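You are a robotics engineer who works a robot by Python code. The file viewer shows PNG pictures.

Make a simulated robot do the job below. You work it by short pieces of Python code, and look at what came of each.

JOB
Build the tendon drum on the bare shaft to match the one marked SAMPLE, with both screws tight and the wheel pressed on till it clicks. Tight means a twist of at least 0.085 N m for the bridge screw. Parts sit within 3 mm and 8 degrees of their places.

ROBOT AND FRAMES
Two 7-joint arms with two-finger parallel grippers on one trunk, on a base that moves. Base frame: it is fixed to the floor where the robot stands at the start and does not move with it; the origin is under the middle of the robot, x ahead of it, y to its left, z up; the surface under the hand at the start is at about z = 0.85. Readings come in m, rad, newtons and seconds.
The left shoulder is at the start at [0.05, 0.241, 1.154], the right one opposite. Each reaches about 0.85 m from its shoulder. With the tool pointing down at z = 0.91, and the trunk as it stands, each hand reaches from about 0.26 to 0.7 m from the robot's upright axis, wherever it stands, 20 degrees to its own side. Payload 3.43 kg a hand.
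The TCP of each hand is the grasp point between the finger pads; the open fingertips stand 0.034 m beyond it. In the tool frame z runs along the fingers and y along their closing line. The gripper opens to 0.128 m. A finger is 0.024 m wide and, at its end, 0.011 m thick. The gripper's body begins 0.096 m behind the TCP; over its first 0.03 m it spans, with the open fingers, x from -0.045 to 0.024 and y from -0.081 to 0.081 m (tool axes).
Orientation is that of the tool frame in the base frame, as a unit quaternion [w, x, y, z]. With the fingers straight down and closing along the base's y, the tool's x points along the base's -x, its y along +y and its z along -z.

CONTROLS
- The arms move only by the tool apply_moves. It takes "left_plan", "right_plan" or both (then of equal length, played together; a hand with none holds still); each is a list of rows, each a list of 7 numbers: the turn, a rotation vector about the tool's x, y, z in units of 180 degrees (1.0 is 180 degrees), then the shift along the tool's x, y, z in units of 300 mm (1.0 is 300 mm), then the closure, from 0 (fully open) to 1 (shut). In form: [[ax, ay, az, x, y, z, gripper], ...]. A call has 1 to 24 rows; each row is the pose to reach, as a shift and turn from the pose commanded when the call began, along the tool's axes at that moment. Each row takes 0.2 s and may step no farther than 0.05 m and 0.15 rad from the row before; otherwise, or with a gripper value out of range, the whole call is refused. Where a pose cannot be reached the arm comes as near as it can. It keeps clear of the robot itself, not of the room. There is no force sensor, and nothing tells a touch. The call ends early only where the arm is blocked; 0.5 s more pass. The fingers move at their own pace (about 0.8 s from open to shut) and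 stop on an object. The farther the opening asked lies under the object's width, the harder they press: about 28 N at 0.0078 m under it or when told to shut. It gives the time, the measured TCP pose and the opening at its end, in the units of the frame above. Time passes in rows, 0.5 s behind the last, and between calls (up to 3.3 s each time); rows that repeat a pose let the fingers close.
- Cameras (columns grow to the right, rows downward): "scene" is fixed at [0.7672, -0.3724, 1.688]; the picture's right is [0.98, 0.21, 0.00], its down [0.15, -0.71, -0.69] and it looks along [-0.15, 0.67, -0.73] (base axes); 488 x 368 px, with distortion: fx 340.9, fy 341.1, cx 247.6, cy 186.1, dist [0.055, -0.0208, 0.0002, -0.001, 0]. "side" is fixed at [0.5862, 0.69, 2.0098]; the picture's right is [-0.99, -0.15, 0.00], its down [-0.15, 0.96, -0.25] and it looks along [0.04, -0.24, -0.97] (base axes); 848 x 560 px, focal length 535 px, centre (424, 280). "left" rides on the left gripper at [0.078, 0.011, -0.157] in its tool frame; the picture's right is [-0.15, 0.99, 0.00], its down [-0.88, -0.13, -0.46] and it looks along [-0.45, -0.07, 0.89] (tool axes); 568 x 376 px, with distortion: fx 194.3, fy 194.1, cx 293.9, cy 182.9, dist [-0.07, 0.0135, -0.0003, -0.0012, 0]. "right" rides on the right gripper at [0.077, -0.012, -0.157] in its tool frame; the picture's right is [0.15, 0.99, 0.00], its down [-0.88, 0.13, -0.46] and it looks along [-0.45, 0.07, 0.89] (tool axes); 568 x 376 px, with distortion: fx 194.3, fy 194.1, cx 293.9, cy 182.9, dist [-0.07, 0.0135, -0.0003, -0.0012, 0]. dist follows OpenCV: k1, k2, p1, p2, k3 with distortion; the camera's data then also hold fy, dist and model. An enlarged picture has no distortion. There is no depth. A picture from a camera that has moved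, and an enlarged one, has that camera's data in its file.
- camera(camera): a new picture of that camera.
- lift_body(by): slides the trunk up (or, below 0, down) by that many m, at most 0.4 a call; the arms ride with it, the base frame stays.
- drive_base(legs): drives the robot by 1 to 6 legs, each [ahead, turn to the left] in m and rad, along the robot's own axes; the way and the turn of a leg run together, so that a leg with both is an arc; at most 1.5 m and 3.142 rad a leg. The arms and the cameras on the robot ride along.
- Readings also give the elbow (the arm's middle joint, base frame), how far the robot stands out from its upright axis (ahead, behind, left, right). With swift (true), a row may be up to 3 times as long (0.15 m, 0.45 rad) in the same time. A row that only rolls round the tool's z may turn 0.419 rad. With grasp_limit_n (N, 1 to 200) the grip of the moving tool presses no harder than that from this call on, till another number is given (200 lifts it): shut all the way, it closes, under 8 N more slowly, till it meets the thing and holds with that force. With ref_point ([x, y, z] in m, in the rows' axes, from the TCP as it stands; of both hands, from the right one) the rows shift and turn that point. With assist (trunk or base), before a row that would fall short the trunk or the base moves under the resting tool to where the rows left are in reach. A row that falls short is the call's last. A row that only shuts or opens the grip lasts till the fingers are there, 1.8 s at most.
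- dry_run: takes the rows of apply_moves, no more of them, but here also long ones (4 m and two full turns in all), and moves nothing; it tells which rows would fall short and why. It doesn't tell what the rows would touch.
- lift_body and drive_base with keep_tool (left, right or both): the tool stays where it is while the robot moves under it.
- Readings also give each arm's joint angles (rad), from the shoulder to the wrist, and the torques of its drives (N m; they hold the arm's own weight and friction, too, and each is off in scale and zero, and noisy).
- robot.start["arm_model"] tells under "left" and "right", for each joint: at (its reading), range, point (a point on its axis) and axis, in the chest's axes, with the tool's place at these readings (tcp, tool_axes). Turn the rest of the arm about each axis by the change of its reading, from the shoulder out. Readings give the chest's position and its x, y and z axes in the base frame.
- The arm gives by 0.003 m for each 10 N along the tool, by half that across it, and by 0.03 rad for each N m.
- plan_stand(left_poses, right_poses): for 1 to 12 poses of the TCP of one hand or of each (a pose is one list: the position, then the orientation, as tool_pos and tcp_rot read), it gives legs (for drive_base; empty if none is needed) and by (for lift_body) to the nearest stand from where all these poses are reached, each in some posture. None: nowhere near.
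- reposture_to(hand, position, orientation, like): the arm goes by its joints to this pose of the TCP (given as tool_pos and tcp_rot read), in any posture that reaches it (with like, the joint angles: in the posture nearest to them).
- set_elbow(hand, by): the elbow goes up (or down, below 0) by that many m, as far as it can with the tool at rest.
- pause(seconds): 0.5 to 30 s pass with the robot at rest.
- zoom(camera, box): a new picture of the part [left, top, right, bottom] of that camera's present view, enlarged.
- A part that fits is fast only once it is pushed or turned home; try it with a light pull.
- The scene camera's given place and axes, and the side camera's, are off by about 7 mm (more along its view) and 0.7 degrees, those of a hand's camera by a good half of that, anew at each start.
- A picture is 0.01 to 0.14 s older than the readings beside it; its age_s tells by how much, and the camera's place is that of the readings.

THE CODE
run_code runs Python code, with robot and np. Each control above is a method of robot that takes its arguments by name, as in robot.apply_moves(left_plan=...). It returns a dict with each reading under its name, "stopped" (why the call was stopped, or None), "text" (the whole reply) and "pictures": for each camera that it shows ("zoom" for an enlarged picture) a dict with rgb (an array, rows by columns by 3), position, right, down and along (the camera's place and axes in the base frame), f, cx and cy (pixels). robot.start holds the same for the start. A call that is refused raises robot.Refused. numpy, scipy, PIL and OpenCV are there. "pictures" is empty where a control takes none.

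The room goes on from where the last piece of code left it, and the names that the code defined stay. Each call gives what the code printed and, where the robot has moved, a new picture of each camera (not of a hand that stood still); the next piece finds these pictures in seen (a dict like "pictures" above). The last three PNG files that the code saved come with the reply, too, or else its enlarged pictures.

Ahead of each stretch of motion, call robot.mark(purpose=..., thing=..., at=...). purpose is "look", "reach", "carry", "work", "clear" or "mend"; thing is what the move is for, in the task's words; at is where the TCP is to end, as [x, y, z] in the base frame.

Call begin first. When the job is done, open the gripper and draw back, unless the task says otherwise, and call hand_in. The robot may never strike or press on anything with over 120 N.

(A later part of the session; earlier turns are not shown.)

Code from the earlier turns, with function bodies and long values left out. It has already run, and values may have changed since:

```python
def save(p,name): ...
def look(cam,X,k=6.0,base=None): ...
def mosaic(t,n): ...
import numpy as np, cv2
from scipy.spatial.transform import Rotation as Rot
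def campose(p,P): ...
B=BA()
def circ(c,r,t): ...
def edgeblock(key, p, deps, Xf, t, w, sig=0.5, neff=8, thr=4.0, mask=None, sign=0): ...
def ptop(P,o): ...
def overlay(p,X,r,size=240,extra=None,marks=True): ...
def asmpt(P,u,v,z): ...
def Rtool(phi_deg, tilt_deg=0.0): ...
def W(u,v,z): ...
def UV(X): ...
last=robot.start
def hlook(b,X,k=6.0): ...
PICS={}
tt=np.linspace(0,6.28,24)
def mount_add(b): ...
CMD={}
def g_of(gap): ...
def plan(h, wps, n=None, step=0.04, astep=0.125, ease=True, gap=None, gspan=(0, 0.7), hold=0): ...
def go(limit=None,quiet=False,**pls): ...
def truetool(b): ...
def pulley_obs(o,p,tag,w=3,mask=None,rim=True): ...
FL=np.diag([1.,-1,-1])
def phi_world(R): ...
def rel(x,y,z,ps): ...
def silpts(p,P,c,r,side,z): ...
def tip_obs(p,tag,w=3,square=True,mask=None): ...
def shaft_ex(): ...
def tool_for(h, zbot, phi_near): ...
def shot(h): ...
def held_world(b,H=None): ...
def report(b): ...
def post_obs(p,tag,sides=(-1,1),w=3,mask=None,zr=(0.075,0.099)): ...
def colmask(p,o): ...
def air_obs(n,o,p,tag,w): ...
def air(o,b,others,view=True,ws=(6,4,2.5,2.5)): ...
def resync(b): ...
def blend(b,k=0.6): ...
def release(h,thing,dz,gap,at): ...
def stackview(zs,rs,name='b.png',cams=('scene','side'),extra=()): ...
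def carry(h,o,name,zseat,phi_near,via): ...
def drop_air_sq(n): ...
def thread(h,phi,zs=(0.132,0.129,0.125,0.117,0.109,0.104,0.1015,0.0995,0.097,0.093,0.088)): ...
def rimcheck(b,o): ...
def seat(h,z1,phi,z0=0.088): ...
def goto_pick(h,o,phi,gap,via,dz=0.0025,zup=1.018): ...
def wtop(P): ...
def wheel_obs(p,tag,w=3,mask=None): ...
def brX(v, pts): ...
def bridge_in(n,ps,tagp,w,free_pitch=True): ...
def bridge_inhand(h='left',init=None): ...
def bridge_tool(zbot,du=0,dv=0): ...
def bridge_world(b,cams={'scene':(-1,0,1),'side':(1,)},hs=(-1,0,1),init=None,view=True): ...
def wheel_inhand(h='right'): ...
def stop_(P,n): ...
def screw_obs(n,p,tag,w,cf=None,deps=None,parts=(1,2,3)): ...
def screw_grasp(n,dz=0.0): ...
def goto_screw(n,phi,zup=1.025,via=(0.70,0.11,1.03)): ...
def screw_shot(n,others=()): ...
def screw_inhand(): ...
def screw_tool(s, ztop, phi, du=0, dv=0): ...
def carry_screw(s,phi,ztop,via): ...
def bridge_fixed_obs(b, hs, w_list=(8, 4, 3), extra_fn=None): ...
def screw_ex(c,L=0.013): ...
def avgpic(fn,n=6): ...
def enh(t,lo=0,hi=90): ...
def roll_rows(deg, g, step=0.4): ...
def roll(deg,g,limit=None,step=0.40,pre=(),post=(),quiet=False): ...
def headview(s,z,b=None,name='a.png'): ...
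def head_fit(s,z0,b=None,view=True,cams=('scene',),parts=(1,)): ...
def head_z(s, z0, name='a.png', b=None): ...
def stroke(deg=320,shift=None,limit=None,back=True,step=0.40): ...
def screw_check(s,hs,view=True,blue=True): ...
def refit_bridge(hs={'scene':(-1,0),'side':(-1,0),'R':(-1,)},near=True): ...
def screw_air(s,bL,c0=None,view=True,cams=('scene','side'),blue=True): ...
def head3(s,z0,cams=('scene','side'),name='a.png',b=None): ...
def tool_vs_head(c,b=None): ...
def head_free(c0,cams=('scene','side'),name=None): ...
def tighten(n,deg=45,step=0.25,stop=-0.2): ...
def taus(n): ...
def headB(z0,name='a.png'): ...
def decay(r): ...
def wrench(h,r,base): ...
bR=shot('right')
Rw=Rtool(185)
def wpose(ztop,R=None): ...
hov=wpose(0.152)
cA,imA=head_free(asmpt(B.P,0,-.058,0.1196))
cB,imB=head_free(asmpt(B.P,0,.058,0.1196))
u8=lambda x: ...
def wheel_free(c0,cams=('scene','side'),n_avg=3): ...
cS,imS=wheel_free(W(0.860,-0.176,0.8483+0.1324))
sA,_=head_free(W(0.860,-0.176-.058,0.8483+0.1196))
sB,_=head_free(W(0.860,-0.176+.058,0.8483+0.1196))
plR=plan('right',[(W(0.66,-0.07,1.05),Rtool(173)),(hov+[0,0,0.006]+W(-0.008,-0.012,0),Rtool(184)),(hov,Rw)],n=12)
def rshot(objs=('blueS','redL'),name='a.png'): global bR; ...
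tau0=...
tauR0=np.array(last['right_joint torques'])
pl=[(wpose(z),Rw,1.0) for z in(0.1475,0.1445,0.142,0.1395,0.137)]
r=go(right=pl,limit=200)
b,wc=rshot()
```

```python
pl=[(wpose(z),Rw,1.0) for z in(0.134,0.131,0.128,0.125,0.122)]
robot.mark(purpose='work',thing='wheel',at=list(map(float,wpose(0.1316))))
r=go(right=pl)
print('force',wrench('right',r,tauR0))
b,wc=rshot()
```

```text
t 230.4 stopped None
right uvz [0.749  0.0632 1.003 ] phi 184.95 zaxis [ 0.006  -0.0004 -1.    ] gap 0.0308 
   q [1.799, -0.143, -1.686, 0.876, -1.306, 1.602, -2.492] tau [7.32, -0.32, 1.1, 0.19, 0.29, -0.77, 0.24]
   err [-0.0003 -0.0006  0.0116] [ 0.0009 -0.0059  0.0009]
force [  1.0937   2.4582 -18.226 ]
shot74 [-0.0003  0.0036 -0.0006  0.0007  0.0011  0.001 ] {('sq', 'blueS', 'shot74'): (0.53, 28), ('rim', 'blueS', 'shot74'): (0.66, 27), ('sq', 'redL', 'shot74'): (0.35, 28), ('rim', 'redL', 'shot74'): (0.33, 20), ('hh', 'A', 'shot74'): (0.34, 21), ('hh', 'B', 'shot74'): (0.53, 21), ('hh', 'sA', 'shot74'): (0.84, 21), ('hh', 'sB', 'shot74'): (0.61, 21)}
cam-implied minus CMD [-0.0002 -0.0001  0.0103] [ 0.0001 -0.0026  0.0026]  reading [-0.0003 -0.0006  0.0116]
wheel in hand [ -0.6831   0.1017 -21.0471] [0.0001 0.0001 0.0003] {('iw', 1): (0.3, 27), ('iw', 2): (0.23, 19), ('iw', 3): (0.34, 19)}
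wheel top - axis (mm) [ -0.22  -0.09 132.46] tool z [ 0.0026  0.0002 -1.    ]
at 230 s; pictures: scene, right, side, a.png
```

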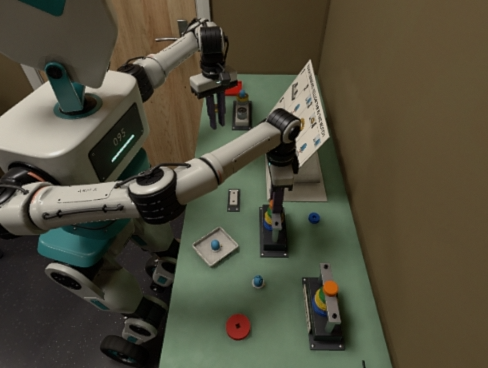

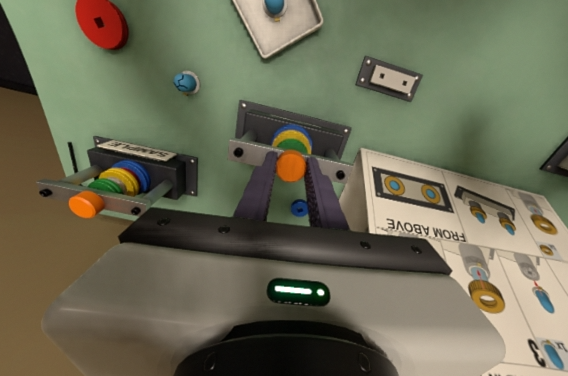

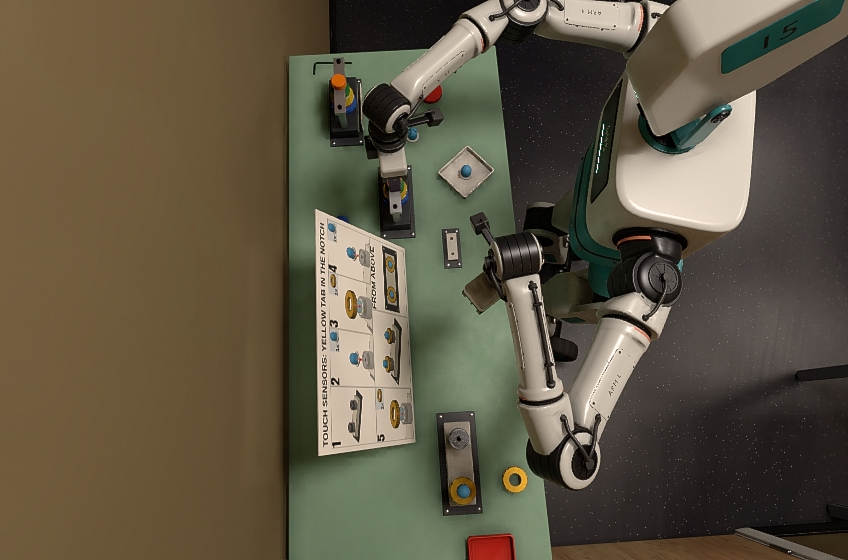

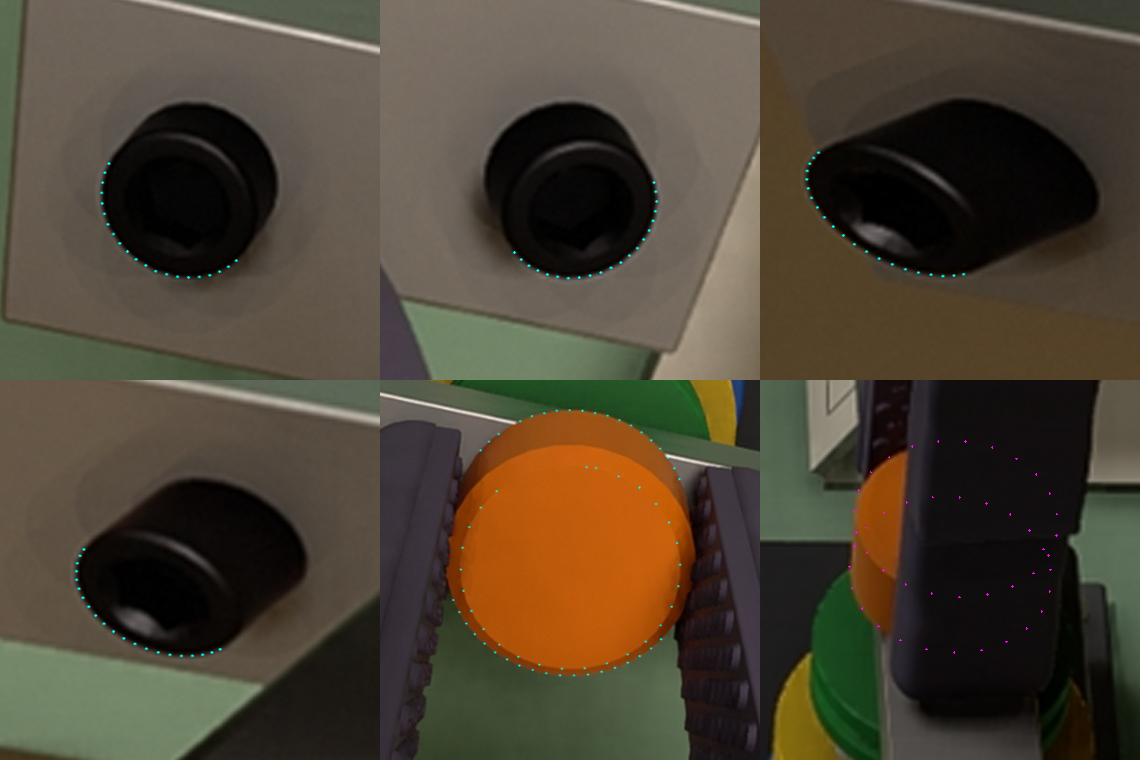

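```python
def wheel_z(c0,b,name=None,fixxy=True):
    # height of a wheel on a known axis from the hand camera (+scene)
    n='wz'; B.add(n,[c0[2]],.003); D=B.P['wdim']; out=[]
    for tag,p in (('R',avgpic(lambda:hlook(b,c0-[0,0,.008]),3)),('scene',avgpic(lambda:look('scene',c0),4))):
        oc,_=campose(p,B.P); a=np.arctan2(c0[1]-oc[1],c0[0]-oc[0]); C=lambda P,dz:np.array([c0[0],c0[1],P[n][0]-dz])
        res=[]
        for part,dz,rad,ts in (('far rim',D[3],D[1],a+np.linspace(-.7,.7,15)),('near rim',D[3],D[1],a+np.pi+np.linspace(-.7,.7,15)),('bottom',D[0],D[1],a+np.pi+np.linspace(-.7,.7,15))):
            if tag=='scene' and abs(UV(c0)[1]-0.0635)<.01: ts=(a+np.linspace(.95,1.3,10)) if part=='far rim' else a+np.pi-np.linspace(.95,1.3,10)
            B.P[n][:]=c0[2]
            for w in(8,5,3):
                edgeblock(('wz',),p,[n],lambda P,t:circ(C(P,dz),rad,t),ts,w,sig=.5,thr=2.5)
                if ('wz',) in B.blocks: B.solve(3,free=[n],only=[('wz',)])
            res.append((part,round((B.P[n][0]-B.P['zt'][0])*1000,2),B.rms(lambda k:k==('wz',)).get(('wz',)))); B.blocks.pop(('wz',),None)
        print(tag,res); out.append(u8(overlay(p,c0-[0,0,.008],.026,450)[0]))
    return out
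mid=(cA+cB)/2; smid=(sA+sB)/2
i1=wheel_z(np.r_[mid[:2],B.P['zt'][0]+.1322],b); i2=wheel_z(np.r_[smid[:2],B.P['zt'][0]+.1318],b)
save(mosaic(i1+i2,2),'a.png')
```

```text
R [('far rim', np.float64(132.13), (0.21, 15)), ('near rim', np.float64(132.08), (0.17, 15)), ('bottom', np.float64(131.66), (0.46, 15))]
scene [('far rim', np.float64(132.1), (0.34, 10)), ('near rim', np.float64(119.57), (0.42, 5)), ('bottom', np.float64(131.44), (0.06, 10))]
R [('far rim', np.float64(132.28), (1.36, 15)), ('near rim', np.float64(131.55), (0.22, 15)), ('bottom', np.float64(131.26), (0.44, 15))]
scene [('far rim', np.float64(131.9), (0.2, 15)), ('near rim', np.float64(132.08), (0.19, 15)), ('bottom', np.float64(131.6), (0.93, 12))]
at 230 s; pictures: a.png
```

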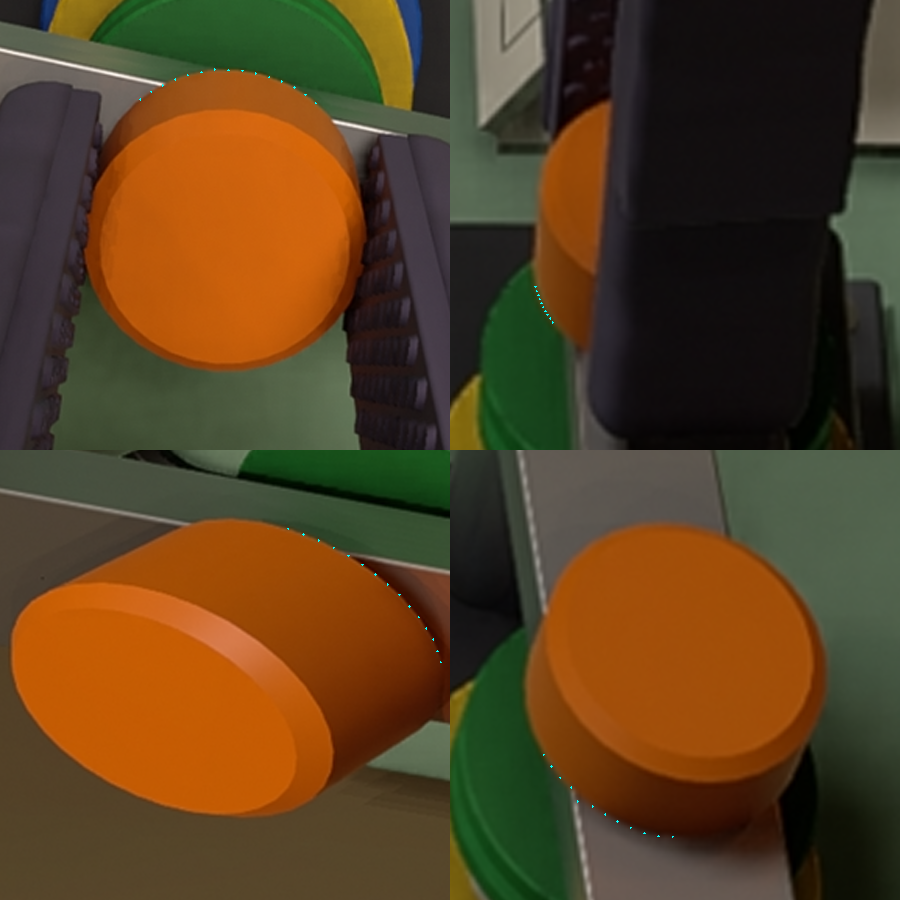

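```python
pl=[(wpose(z),Rw,1.0) for z in(0.119,0.116,0.1135)]
robot.mark(purpose='work',thing='wheel',at=list(map(float,wpose(0.1318))))
r=go(right=pl)
print('force',wrench('right',r,tauR0))
b,wc=rshot()
i1=wheel_z(np.r_[mid[:2],B.P['zt'][0]+.1320],b); save(mosaic(i1,2),'a.png')
```

```text
t 231.2 stopped None
right uvz [0.7489 0.0634 0.9974] phi 184.95 zaxis [ 0.008  -0.0005 -1.    ] gap 0.0312 
   q [1.792, -0.141, -1.688, 0.883, -1.312, 1.592, -2.491] tau [3.77, -0.5, -0.15, 0.21, 0.49, -0.86, 0.1]
   err [-0.0004 -0.0004  0.0146] [ 0.0012 -0.0079  0.0009]
force [  1.0838   3.1066 -24.7591]
shot75 [-0.0013 -0.0002  0.0011  0.0005  0.0006  0.0014] {('sq', 'blueS', 'shot75'): (0.64, 28), ('rim', 'blueS', 'shot75'): (0.82, 28), ('sq', 'redL', 'shot75'): (0.35, 28), ('rim', 'redL', 'shot75'): (0.37, 19), ('hh', 'A', 'shot75'): (0.34, 21), ('hh', 'B', 'shot75'): (0.54, 21), ('hh', 'sA', 'shot75'): (0.78, 21), ('hh', 'sB', 'shot75'): (0.6, 21)}
cam-implied minus CMD [-0.0002 -0.      0.0152] [ 0.0022 -0.0078  0.0015]  reading [-0.0004 -0.0004  0.0146]
wheel in hand [ -0.4312   0.1133 -17.3831] [0.0001 0.0001 0.0003] {('iw', 1): (0.47, 26), ('iw', 2): (0.25, 20), ('iw', 3): (0.42, 19)}
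wheel top - axis (mm) [ -0.28  -0.11 132.41] tool z [ 0.0079 -0.0015 -1.    ]
R [('far rim', np.float64(131.95), (0.31, 15)), ('near rim', np.float64(131.93), (0.34, 15)), ('bottom', np.float64(131.45), (1.04, 15))]
scene [('far rim', np.float64(132.09), (0.18, 10)), ('near rim', np.float64(119.02), (0.33, 6)), ('bottom', np.float64(131.44), (0.06, 10))]
at 231 s; pictures: scene, right, side, a.png
```

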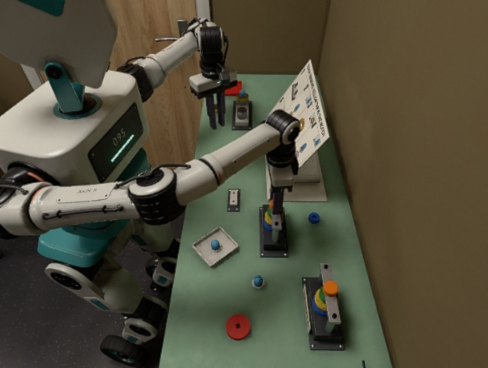

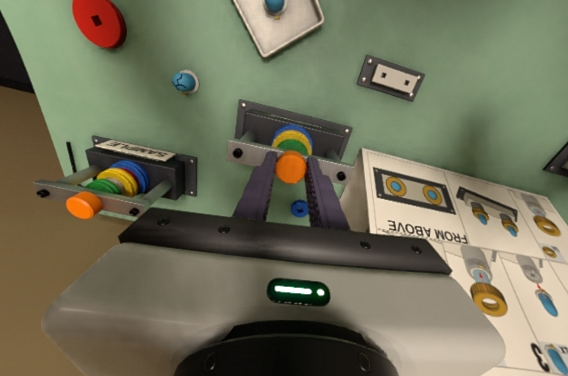

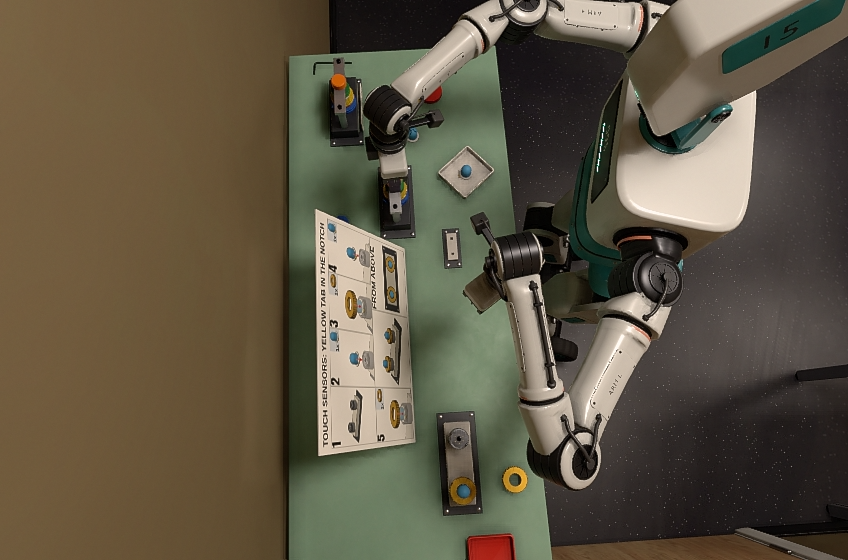

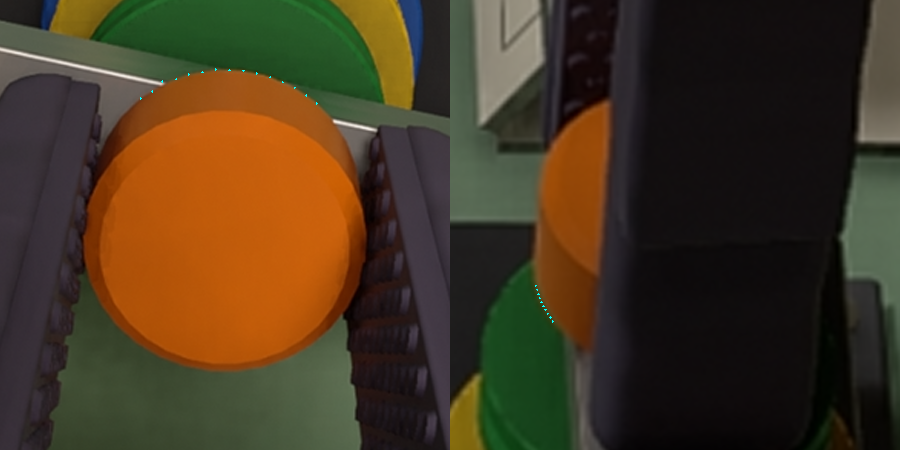

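```python
p0=CMD['right'][0].copy(); pe=wpose(0.1324+0.0042); print(UV(p0),UV(pe))
pl=[(p0+(pe-p0)*f,Rw,1.0) for f in(0.35,0.68,0.87,1.0)]
robot.mark(purpose='work',thing='wheel',at=list(map(float,wpose(0.1324))))
r=go(right=pl)
print('force',wrench('right',r,tauR0))
b,wc=rshot()
i1=wheel_z(np.r_[mid[:2],B.P['zt'][0]+.1320],b); save(mosaic(i1,2),'a.png')
```

```text
[0.7493 0.0638 0.9828] [0.7495 0.0638 1.0023]
t 232.4 stopped None
right uvz [0.7492 0.0634 1.0056] phi 184.95 zaxis [-0.002   0.0001 -1.    ] gap 0.0306 
   q [1.803, -0.15, -1.681, 0.862, -1.304, 1.614, -2.499] tau [16.5, 2.5, 4.68, -1.63, -0.05, -0.42, 0.2]
   err [-0.0004 -0.0005  0.0033] [-0.0003  0.002   0.0009]
force [0.936  0.4808 0.7831]
shot76 [ 0.      0.0021 -0.0003 -0.0008 -0.0006  0.0002] {('sq', 'blueS', 'shot76'): (0.39, 28), ('rim', 'blueS', 'shot76'): (0.99, 27), ('sq', 'redL', 'shot76'): (0.33, 28), ('rim', 'redL', 'shot76'): (0.29, 21), ('hh', 'A', 'shot76'): (0.3, 21), ('hh', 'B', 'shot76'): (0.5, 21), ('hh', 'sA', 'shot76'): (0.74, 21), ('hh', 'sB', 'shot76'): (0.55, 21)}
cam-implied minus CMD [0.0002 0.0001 0.0018] [0.0009 0.0032 0.0025]  reading [-0.0004 -0.0005  0.0033]
wheel in hand [ -0.4302   0.13   -16.8565] [0.0001 0.0001 0.0003] {('iw', 1): (0.23, 27), ('iw', 2): (0.26, 20), ('iw', 3): (1.06, 19)}
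wheel top - axis (mm) [  0.19   0.09 138.94] tool z [-0.0031 -0.0011 -1.    ]
R [('far rim', np.float64(132.0), None), ('near rim', np.float64(125.55), (1.88, 14)), ('bottom', np.float64(133.16), (2.69, 8))]
scene [('far rim', np.float64(137.93), (0.49, 10)), ('near rim', np.float64(125.54), (0.37, 10)), ('bottom', np.float64(139.09), (0.34, 10))]
at 232 s; pictures: scene, right, side, a.png
```

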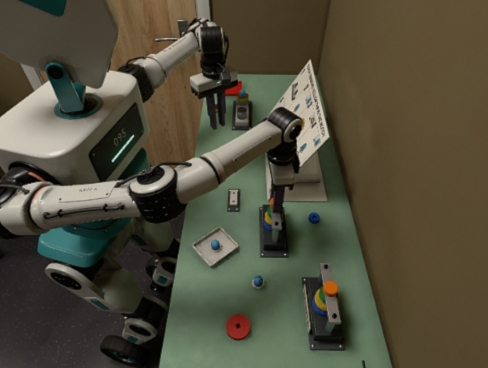

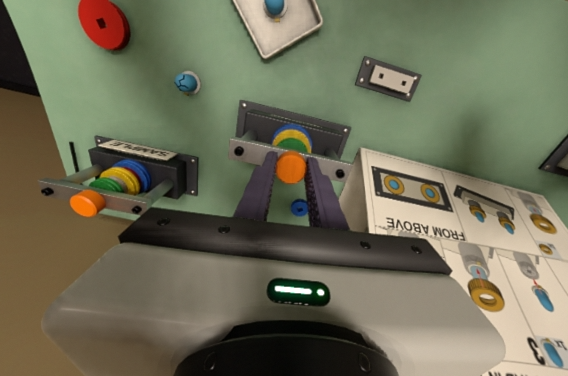

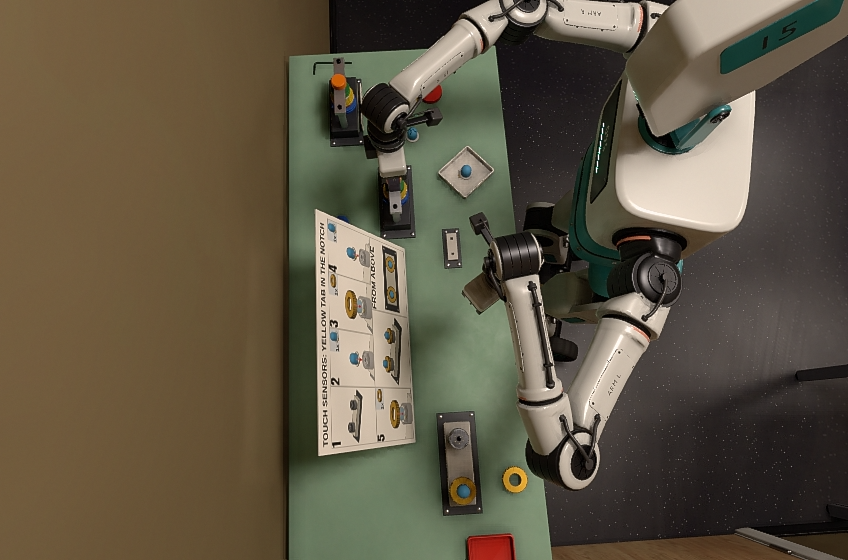

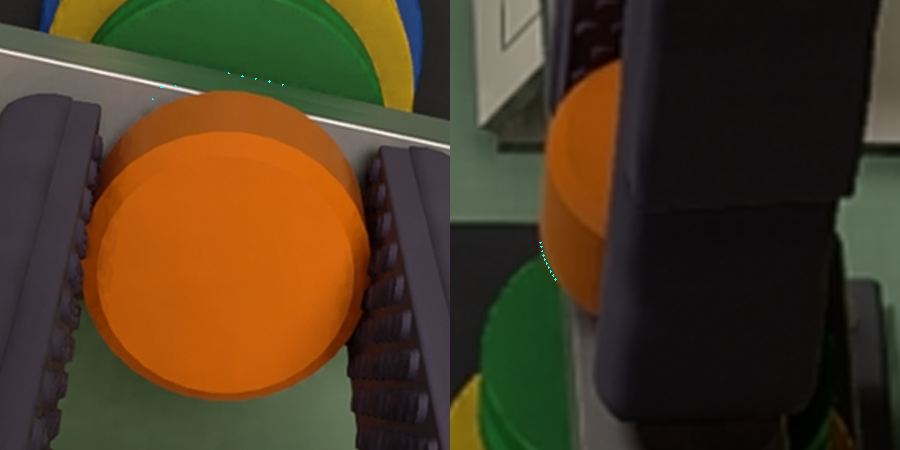

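```python
HW=B.P['held_w'].copy()
def wp(z): return asmpt(B.P,0,0,z)-Rw@(FL@HW)
print(UV(CMD['right'][0]),UV(wp(0.137)))
def quick(tag=''):
    b=shot('right'); pt=None
    c0=np.r_[mid[:2],B.P['zt'][0]+.1325]; n='wz'; B.add(n,[c0[2]],.005); D=B.P['wdim']
    p=avgpic(lambda:look('scene',c0),4); oc,_=campose(p,B.P); a=np.arctan2(c0[1]-oc[1],c0[0]-oc[0]); res=[]
    for dz,ts in((D[3],a+np.linspace(.95,1.3,10)),(D[0],a+np.pi-np.linspace(.95,1.3,10))):
        B.P[n][:]=c0[2]
        for w in(10,6,3):
            edgeblock(('wz',),p,[n],lambda P,t:circ(np.r_[c0[:2],P[n][0]-dz],D[1],t),ts,w,sig=.5,thr=2.5)
            if ('wz',) in B.blocks: B.solve(3,free=[n],only=[('wz',)])
        res.append(round(float(B.P[n][0]-B.P['zt'][0])*1000,2)); B.blocks.pop(('wz',),None)
    print(tag,'wheel top by scene (seat read 132.09/131.44):',res,'force',wrench('right',last,tauR0).round(1),'TCP z',round(last['right_tool_pos'][2],4))
    return u8(overlay(p,c0-[0,0,.008],.026,400)[0])
pl=[(wp(z),Rw,1.0) for z in(0.142,0.147,0.149,0.147,0.143,0.139,0.135,0.131,0.1282)]
robot.mark(purpose='mend',thing='wheel',at=list(map(float,wp(0.132))))
r=go(right=pl)
im=[quick('128.2')]; b,wc=rshot(name='b.png'); save(mosaic(im,1),'a.png')
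```

```text
[0.7495 0.0638 1.0023] [0.7495 0.0638 1.0021]
t 234.4 stopped None
right uvz [0.7495 0.0626 0.9976] phi 184.95 zaxis [ 0.0041  0.0017 -1.    ] gap 0.0306 
   q [1.792, -0.14, -1.682, 0.885, -1.312, 1.599, -2.487] tau [12.8, 1.24, 2.89, -1.14, 0.4, 0.32, 0.16]
   err [-0.     -0.0013  0.0043] [-0.0014 -0.0043  0.0009]
128.2 wheel top by scene (seat read 132.09/131.44): [132.09, 131.47] force [-2.2 -0.1 -5.9] TCP z 0.9976
shot78 [-0.0008  0.0029  0.     -0.0001 -0.0001  0.0002] {('sq', 'blueS', 'shot78'): (0.38, 28), ('rim', 'blueS', 'shot78'): (0.59, 26), ('sq', 'redL', 'shot78'): (0.37, 28), ('rim', 'redL', 'shot78'): (0.38, 20), ('hh', 'A', 'shot78'): (0.32, 21), ('hh', 'B', 'shot78'): (0.38, 21), ('hh', 'sA', 'shot78'): (0.76, 21), ('hh', 'sB', 'shot78'): (0.65, 21)}
cam-implied minus CMD [-0.0002 -0.0001  0.0043] [-0.0005  0.0001  0.0026]  reading [-0.     -0.0013  0.0043]
wheel in hand [ -0.3994   0.1524 -16.8279] [0.0001 0.0001 0.0003] {('iw', 1): (0.26, 29), ('iw', 2): (0.25, 20), ('iw', 3): (0.36, 19)}
wheel top - axis (mm) [ -0.24  -0.1  132.51] tool z [-0.0001  0.0005 -1.    ]
at 234 s; pictures: scene, right, side, b.png, a.png
```

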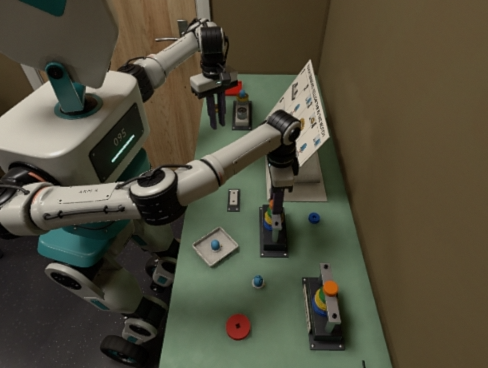

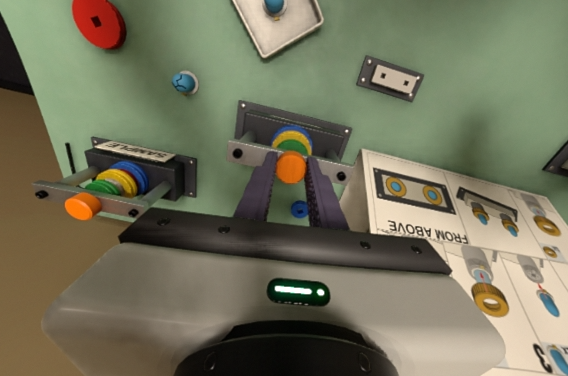

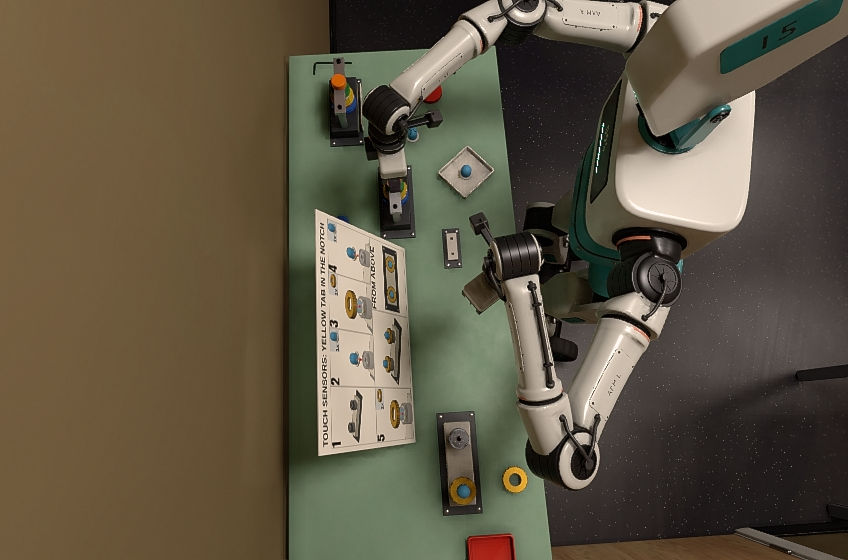

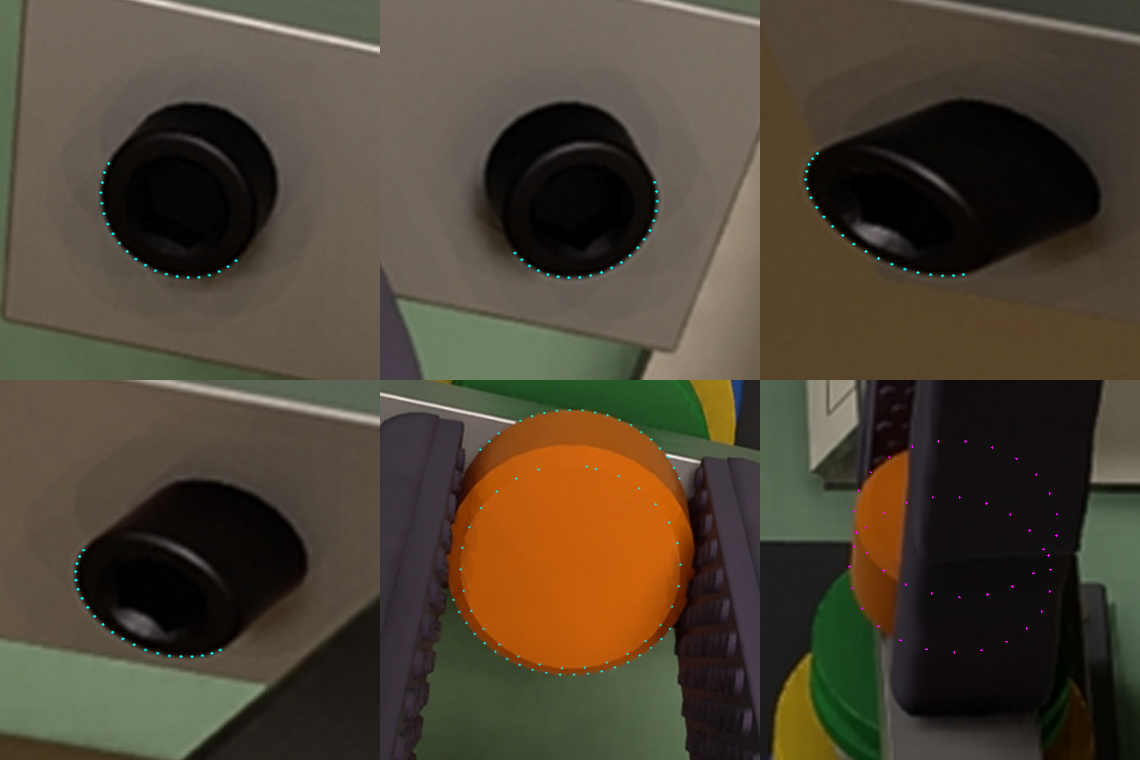

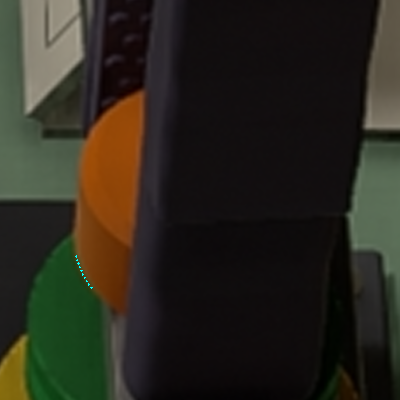

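```python
pl=[(wp(z),Rw,1.0) for z in(0.1245,0.1215,0.1213,0.126,0.130,0.1320,0.1332)]
robot.mark(purpose='work',thing='wheel',at=list(map(float,wp(0.1325))))
r=go(right=pl)
im=[quick('133.2')]; b,wc=rshot(name='b.png'); save(mosaic(im,1),'a.png')
```

```text
t 235.8 stopped None
right uvz [0.7495 0.0626 0.9976] phi 184.95 zaxis [ 0.0021  0.0019 -1.    ] gap 0.0306 
   q [1.792, -0.141, -1.682, 0.883, -1.314, 1.6, -2.489] tau [17.71, 1.19, 5.65, -1.83, 0.2, -0.44, 0.11]
   err [-0.     -0.0013 -0.0007] [-0.0017 -0.0023  0.0009]
133.2 wheel top by scene (seat read 132.09/131.44): [132.06, 131.48] force [0.3 1.4 3.6] TCP z 0.9976
shot80 [ 0.0003  0.0009  0.0002 -0.0002 -0.0002  0.0002] {('sq', 'blueS', 'shot80'): (0.47, 28), ('rim', 'blueS', 'shot80'): (0.55, 26), ('sq', 'redL', 'shot80'): (0.37, 28), ('rim', 'redL', 'shot80'): (0.35, 20), ('hh', 'A', 'shot80'): (0.53, 21), ('hh', 'B', 'shot80'): (0.44, 21), ('hh', 'sA', 'shot80'): (0.75, 21), ('hh', 'sB', 'shot80'): (0.65, 21)}
cam-implied minus CMD [-0.0003 -0.0001 -0.0007] [-0.0004 -0.0009  0.0018]  reading [-0.     -0.0013 -0.0007]
wheel in hand [ -0.383    0.1853 -16.7993] [0.0001 0.0001 0.0003] {('iw', 1): (0.34, 28), ('iw', 2): (0.25, 20), ('iw', 3): (0.38, 19)}
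wheel top - axis (mm) [ -0.28  -0.14 132.57] tool z [ 0.0009  0.0005 -1.    ]
at 236 s; pictures: scene, side, b.png, a.png
```

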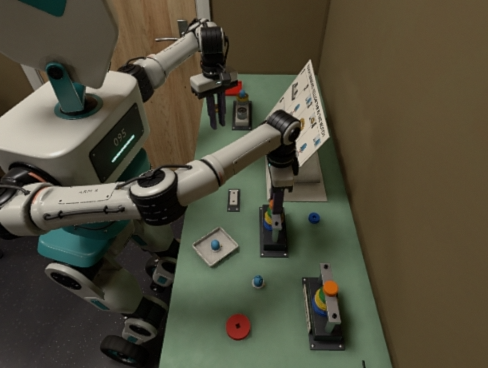

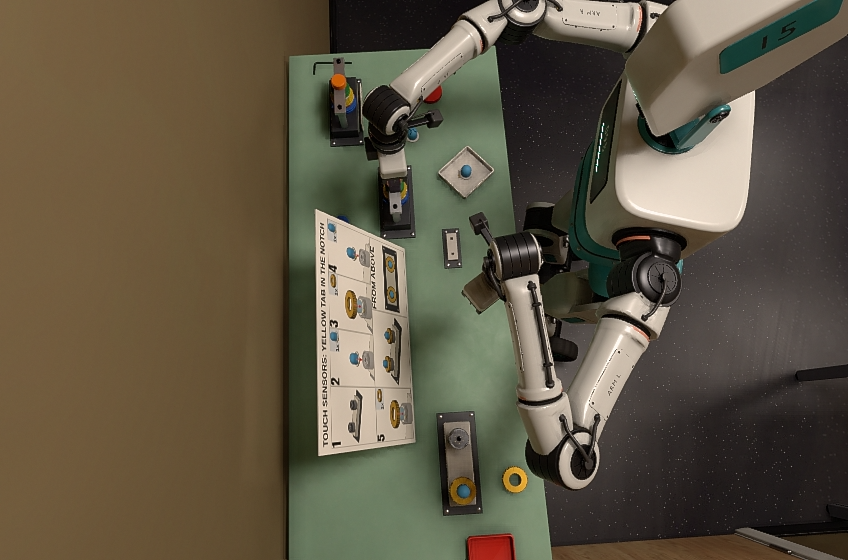

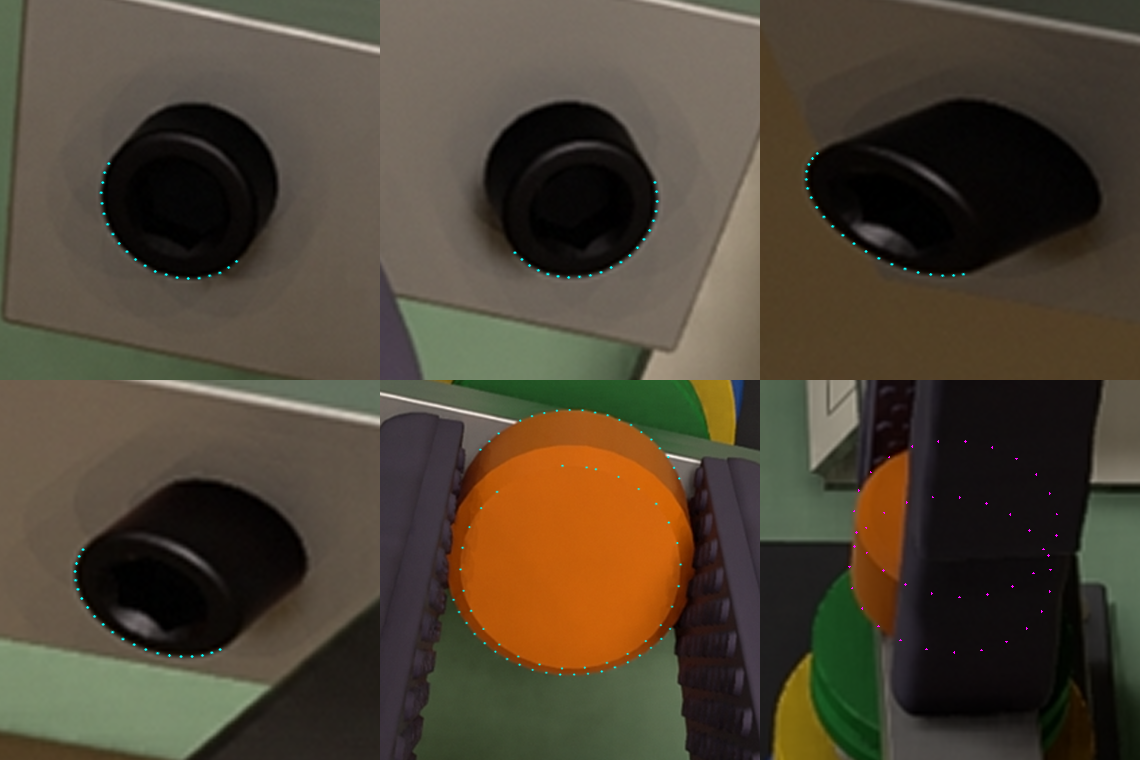

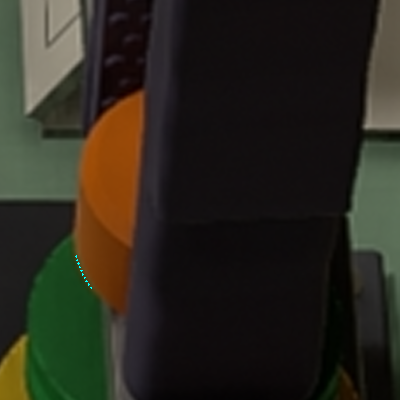

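```python
robot.mark(purpose='work',thing='wheel',at=list(map(float,wp(0.1325))))
r=go(right=[(wp(0.1342),Rw,1.0)])
im=[quick('134.2')]; b,wc=rshot(name='b.png'); save(mosaic(im,1),'a.png')
```

```text
t 236.3 stopped None
right uvz [0.7496 0.0626 0.9976] phi 184.95 zaxis [ 0.0001  0.002  -1.    ] gap 0.0306 
   q [1.792, -0.141, -1.681, 0.881, -1.312, 1.602, -2.489] tau [19.57, 1.45, 6.59, -2.51, 0.31, -0.38, 0.15]
   err [ 0.0001 -0.0013 -0.0017] [-0.002  -0.0003  0.0009]
134.2 wheel top by scene (seat read 132.09/131.44): [132.05, 131.47] force [-0.   1.4  7.9] TCP z 0.9976
shot82 [-0.0001  0.0015 -0.002  -0.0012 -0.0011  0.0001] {('sq', 'blueS', 'shot82'): (0.63, 28), ('rim', 'blueS', 'shot82'): (0.42, 26), ('sq', 'redL', 'shot82'): (0.36, 28), ('rim', 'redL', 'shot82'): (0.32, 20), ('hh', 'A', 'shot82'): (0.31, 21), ('hh', 'B', 'shot82'): (0.5, 21), ('hh', 'sA', 'shot82'): (0.78, 21), ('hh', 'sB', 'shot82'): (0.59, 21)}
cam-implied minus CMD [-0.0001 -0.     -0.0018] [-0.0004  0.0008  0.0015]  reading [ 0.0001 -0.0013 -0.0017]
wheel in hand [ -0.3984   0.1983 -16.8228] [0.0001 0.0001 0.0003] {('iw', 1): (0.33, 29), ('iw', 2): (0.25, 20), ('iw', 3): (0.37, 19)}
wheel top - axis (mm) [ -0.18  -0.1  132.44] tool z [-0.0008  0.0003 -1.    ]
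at 236 s; pictures: scene, side, b.png, a.png
```

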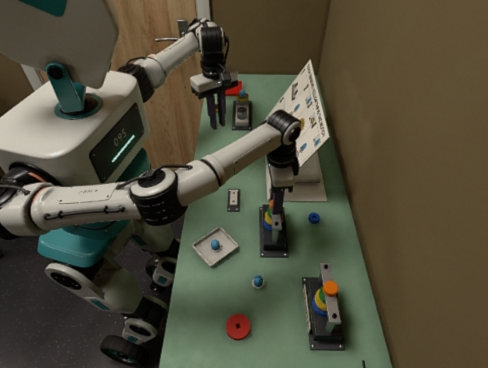

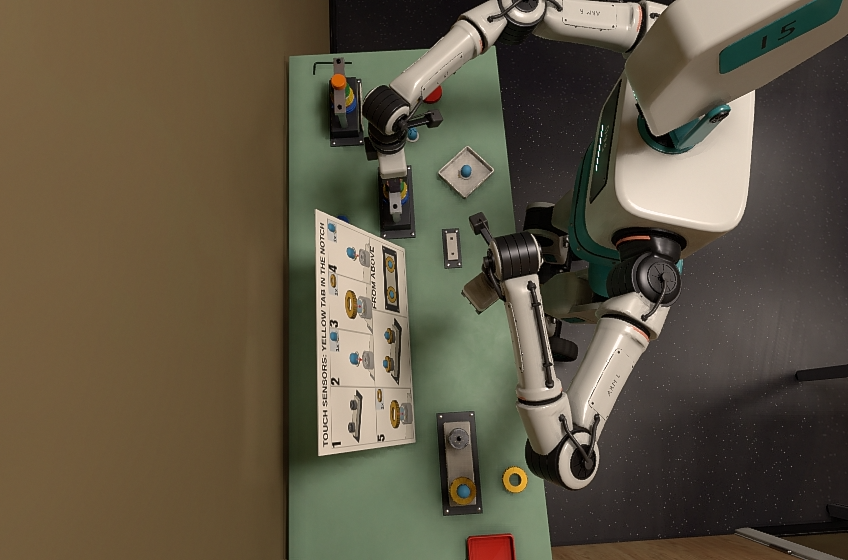

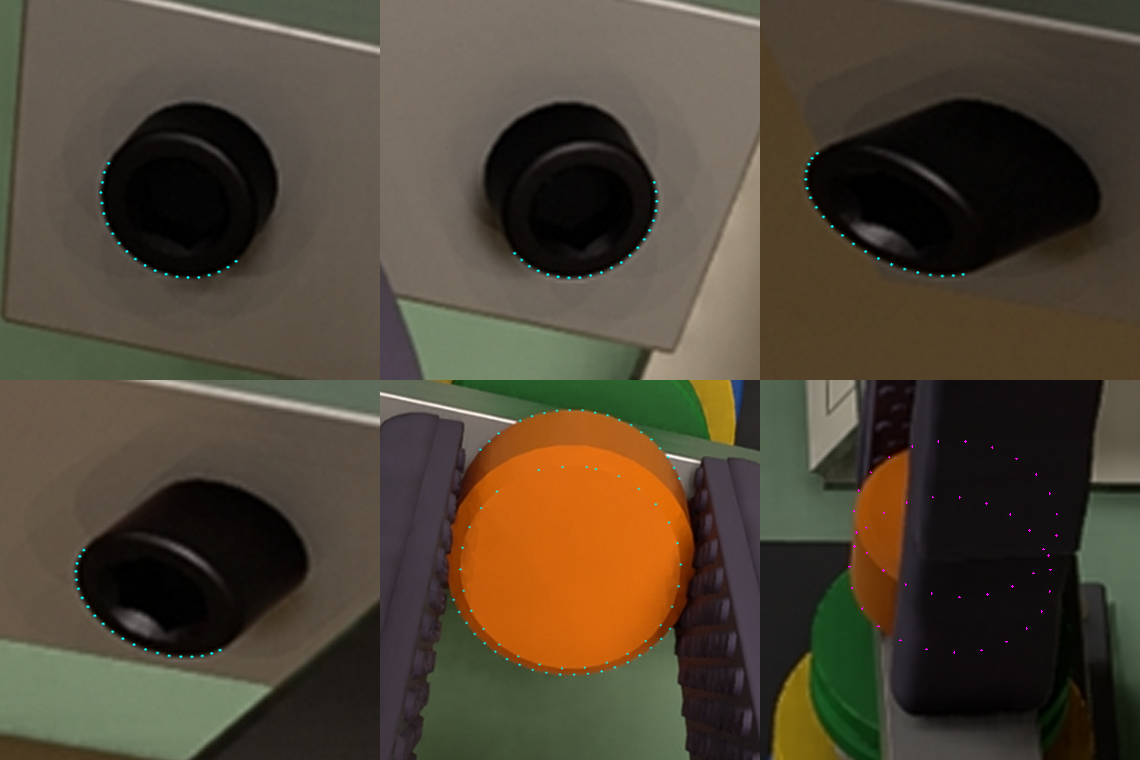

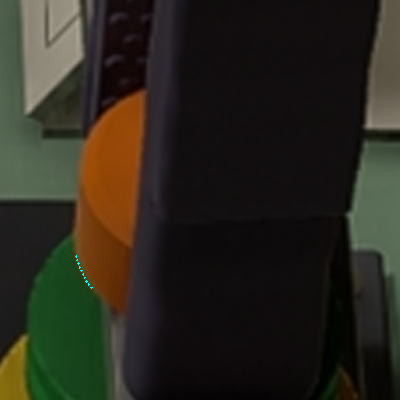

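```python
pn=wp(0.1312); end=W(0.58,-0.14,1.06)
robot.mark(purpose='clear',thing='wheel',at=list(map(float,end)))
r=go(right=[(pn,Rw,1.0),(pn,Rw,g_of(0.046))],quiet=True); print(r['right_finger_gap'],r['stopped'])
assert r['right_finger_gap']>0.041
pl=plan('right',[(pn+[0,0,0.035],Rw),(W(0.71,0.015,1.055),Rtool(182)),(end,Rtool(170))],gap=0.08,gspan=(0.25,0.9))
r=go(right=pl)
cW,imW=wheel_free(np.r_[mid[:2],B.P['zt'][0]+.132]); cS,imS=wheel_free(cS)
cA2,_=head_free(cA); cB2,_=head_free(cB)
print('wheel-mid',UV(cW-(cA2+cB2)/2)*1000,' sample',UV(cS-(sA+sB)/2)*1000)
save(mosaic(imW+imS,2),'a.png')
```

```text
0.0455 None
t 239.9 stopped None
right uvz [ 0.5798 -0.1395  1.0627] phi 170.11 zaxis [ 0.0004  0.002  -1.    ] gap 0.0798 
   q [2.009, 0.742, -1.656, 1.857, -1.199, 1.681, -2.126] tau [12.69, -0.86, 6.07, -2.32, 0.15, 0.09, 0.15]
   err [-0.0002  0.0005  0.0027] [-0.002  -0.     -0.0019]
wheel top [0.75   0.0637 0.1318] {('wf', 'scene', 0): (1.18, 24), ('wf', 'scene', 1): (1.14, 23), ('wf', 'side', 0): (0.89, 25), ('wf', 'side', 1): (0.83, 25)}
wheel top [ 0.86   -0.1762  0.1316] {('wf', 'scene', 0): (0.56, 24), ('wf', 'scene', 1): (1.45, 22), ('wf', 'side', 0): (1.27, 24), ('wf', 'side', 1): (1.17, 25)}
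[0.75   0.0058 0.1194] {('sa', 'scene'): (0.33, 25), ('sa', 'side'): (0.33, 25)}
[0.75   0.1217 0.1196] {('sa', 'scene'): (0.34, 25), ('sa', 'side'): (0.22, 25)}
wheel-mid [-0.0001 -0.0061 12.3136]  sample [-0.0182  0.0311 11.9662]
at 240 s; pictures: scene, right, side, a.png
```

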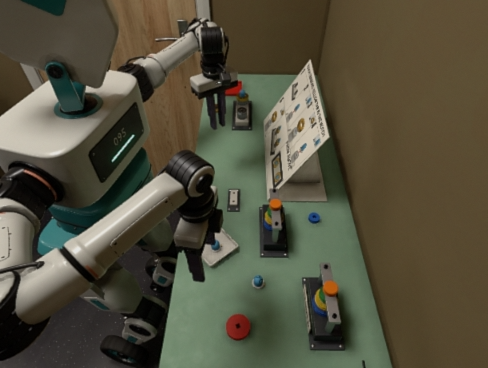

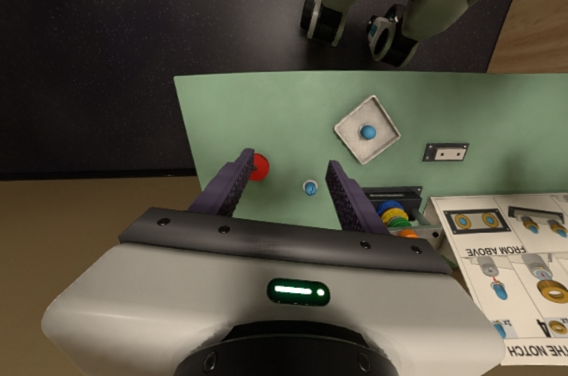

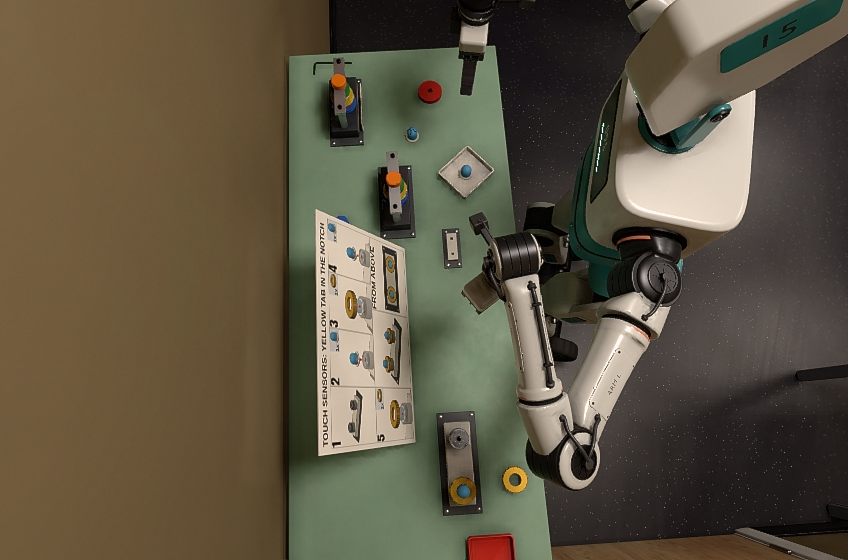

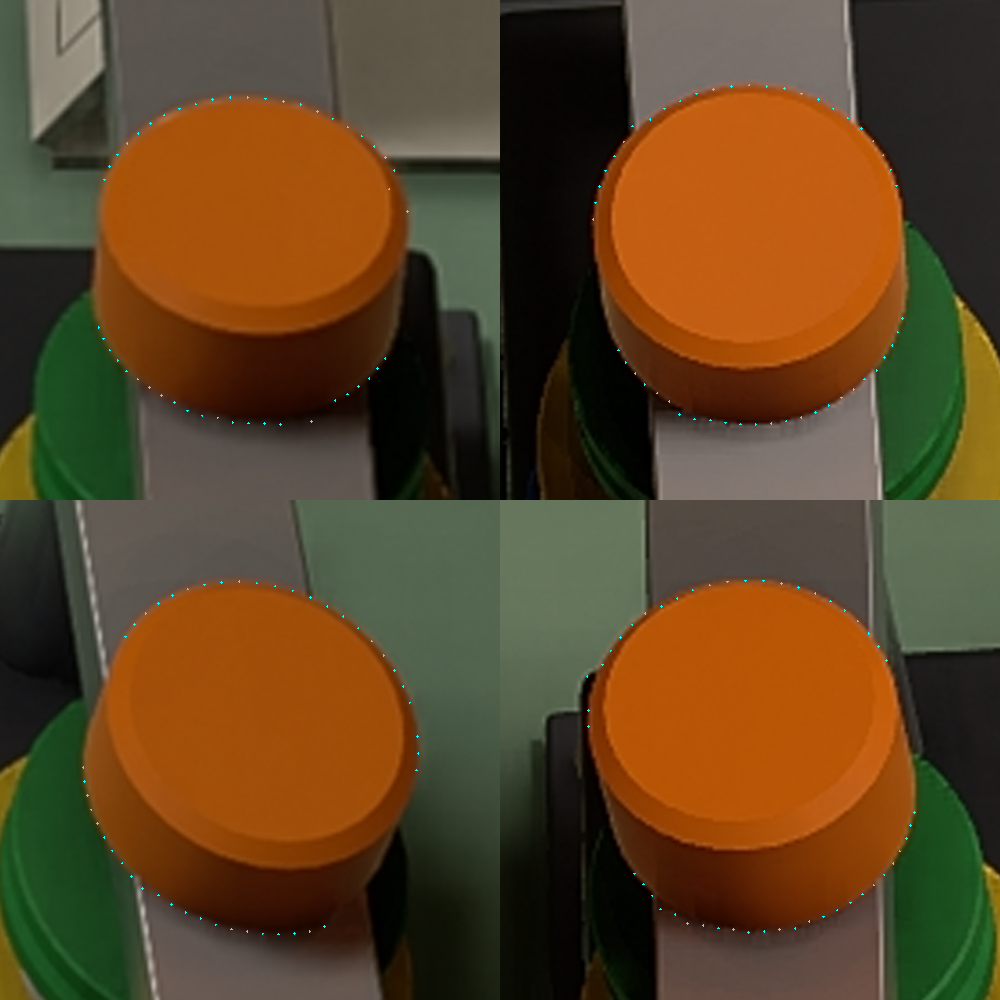

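```python
X1=asmpt(B.P,0,0,0.075); X2=np.r_[smid[:2],X1[2]]
ims=[]
for cam in('scene','side'):
    for X in(X1,X2):
        p=avgpic(lambda:look(cam,X,k=4.0),3); ims.append(u8(overlay(dict(p,rgb=np.clip(p['rgb']*1.35,0,255)),X,0.085,560)[0]))
save(mosaic(ims,2),'a.png')
now={c:robot.camera(camera=c)['pictures'][c]['rgb'] for c in('scene','side')}
st=robot.start['pictures']
save(np.vstack([np.hstack([cv2.resize(st['scene']['rgb'],(742,560)),st['side']['rgb']]),np.hstack([cv2.resize(now['scene'],(742,560)),now['side']])]),'b.png')
```

```text
at 240 s; pictures: a.png, b.png
```

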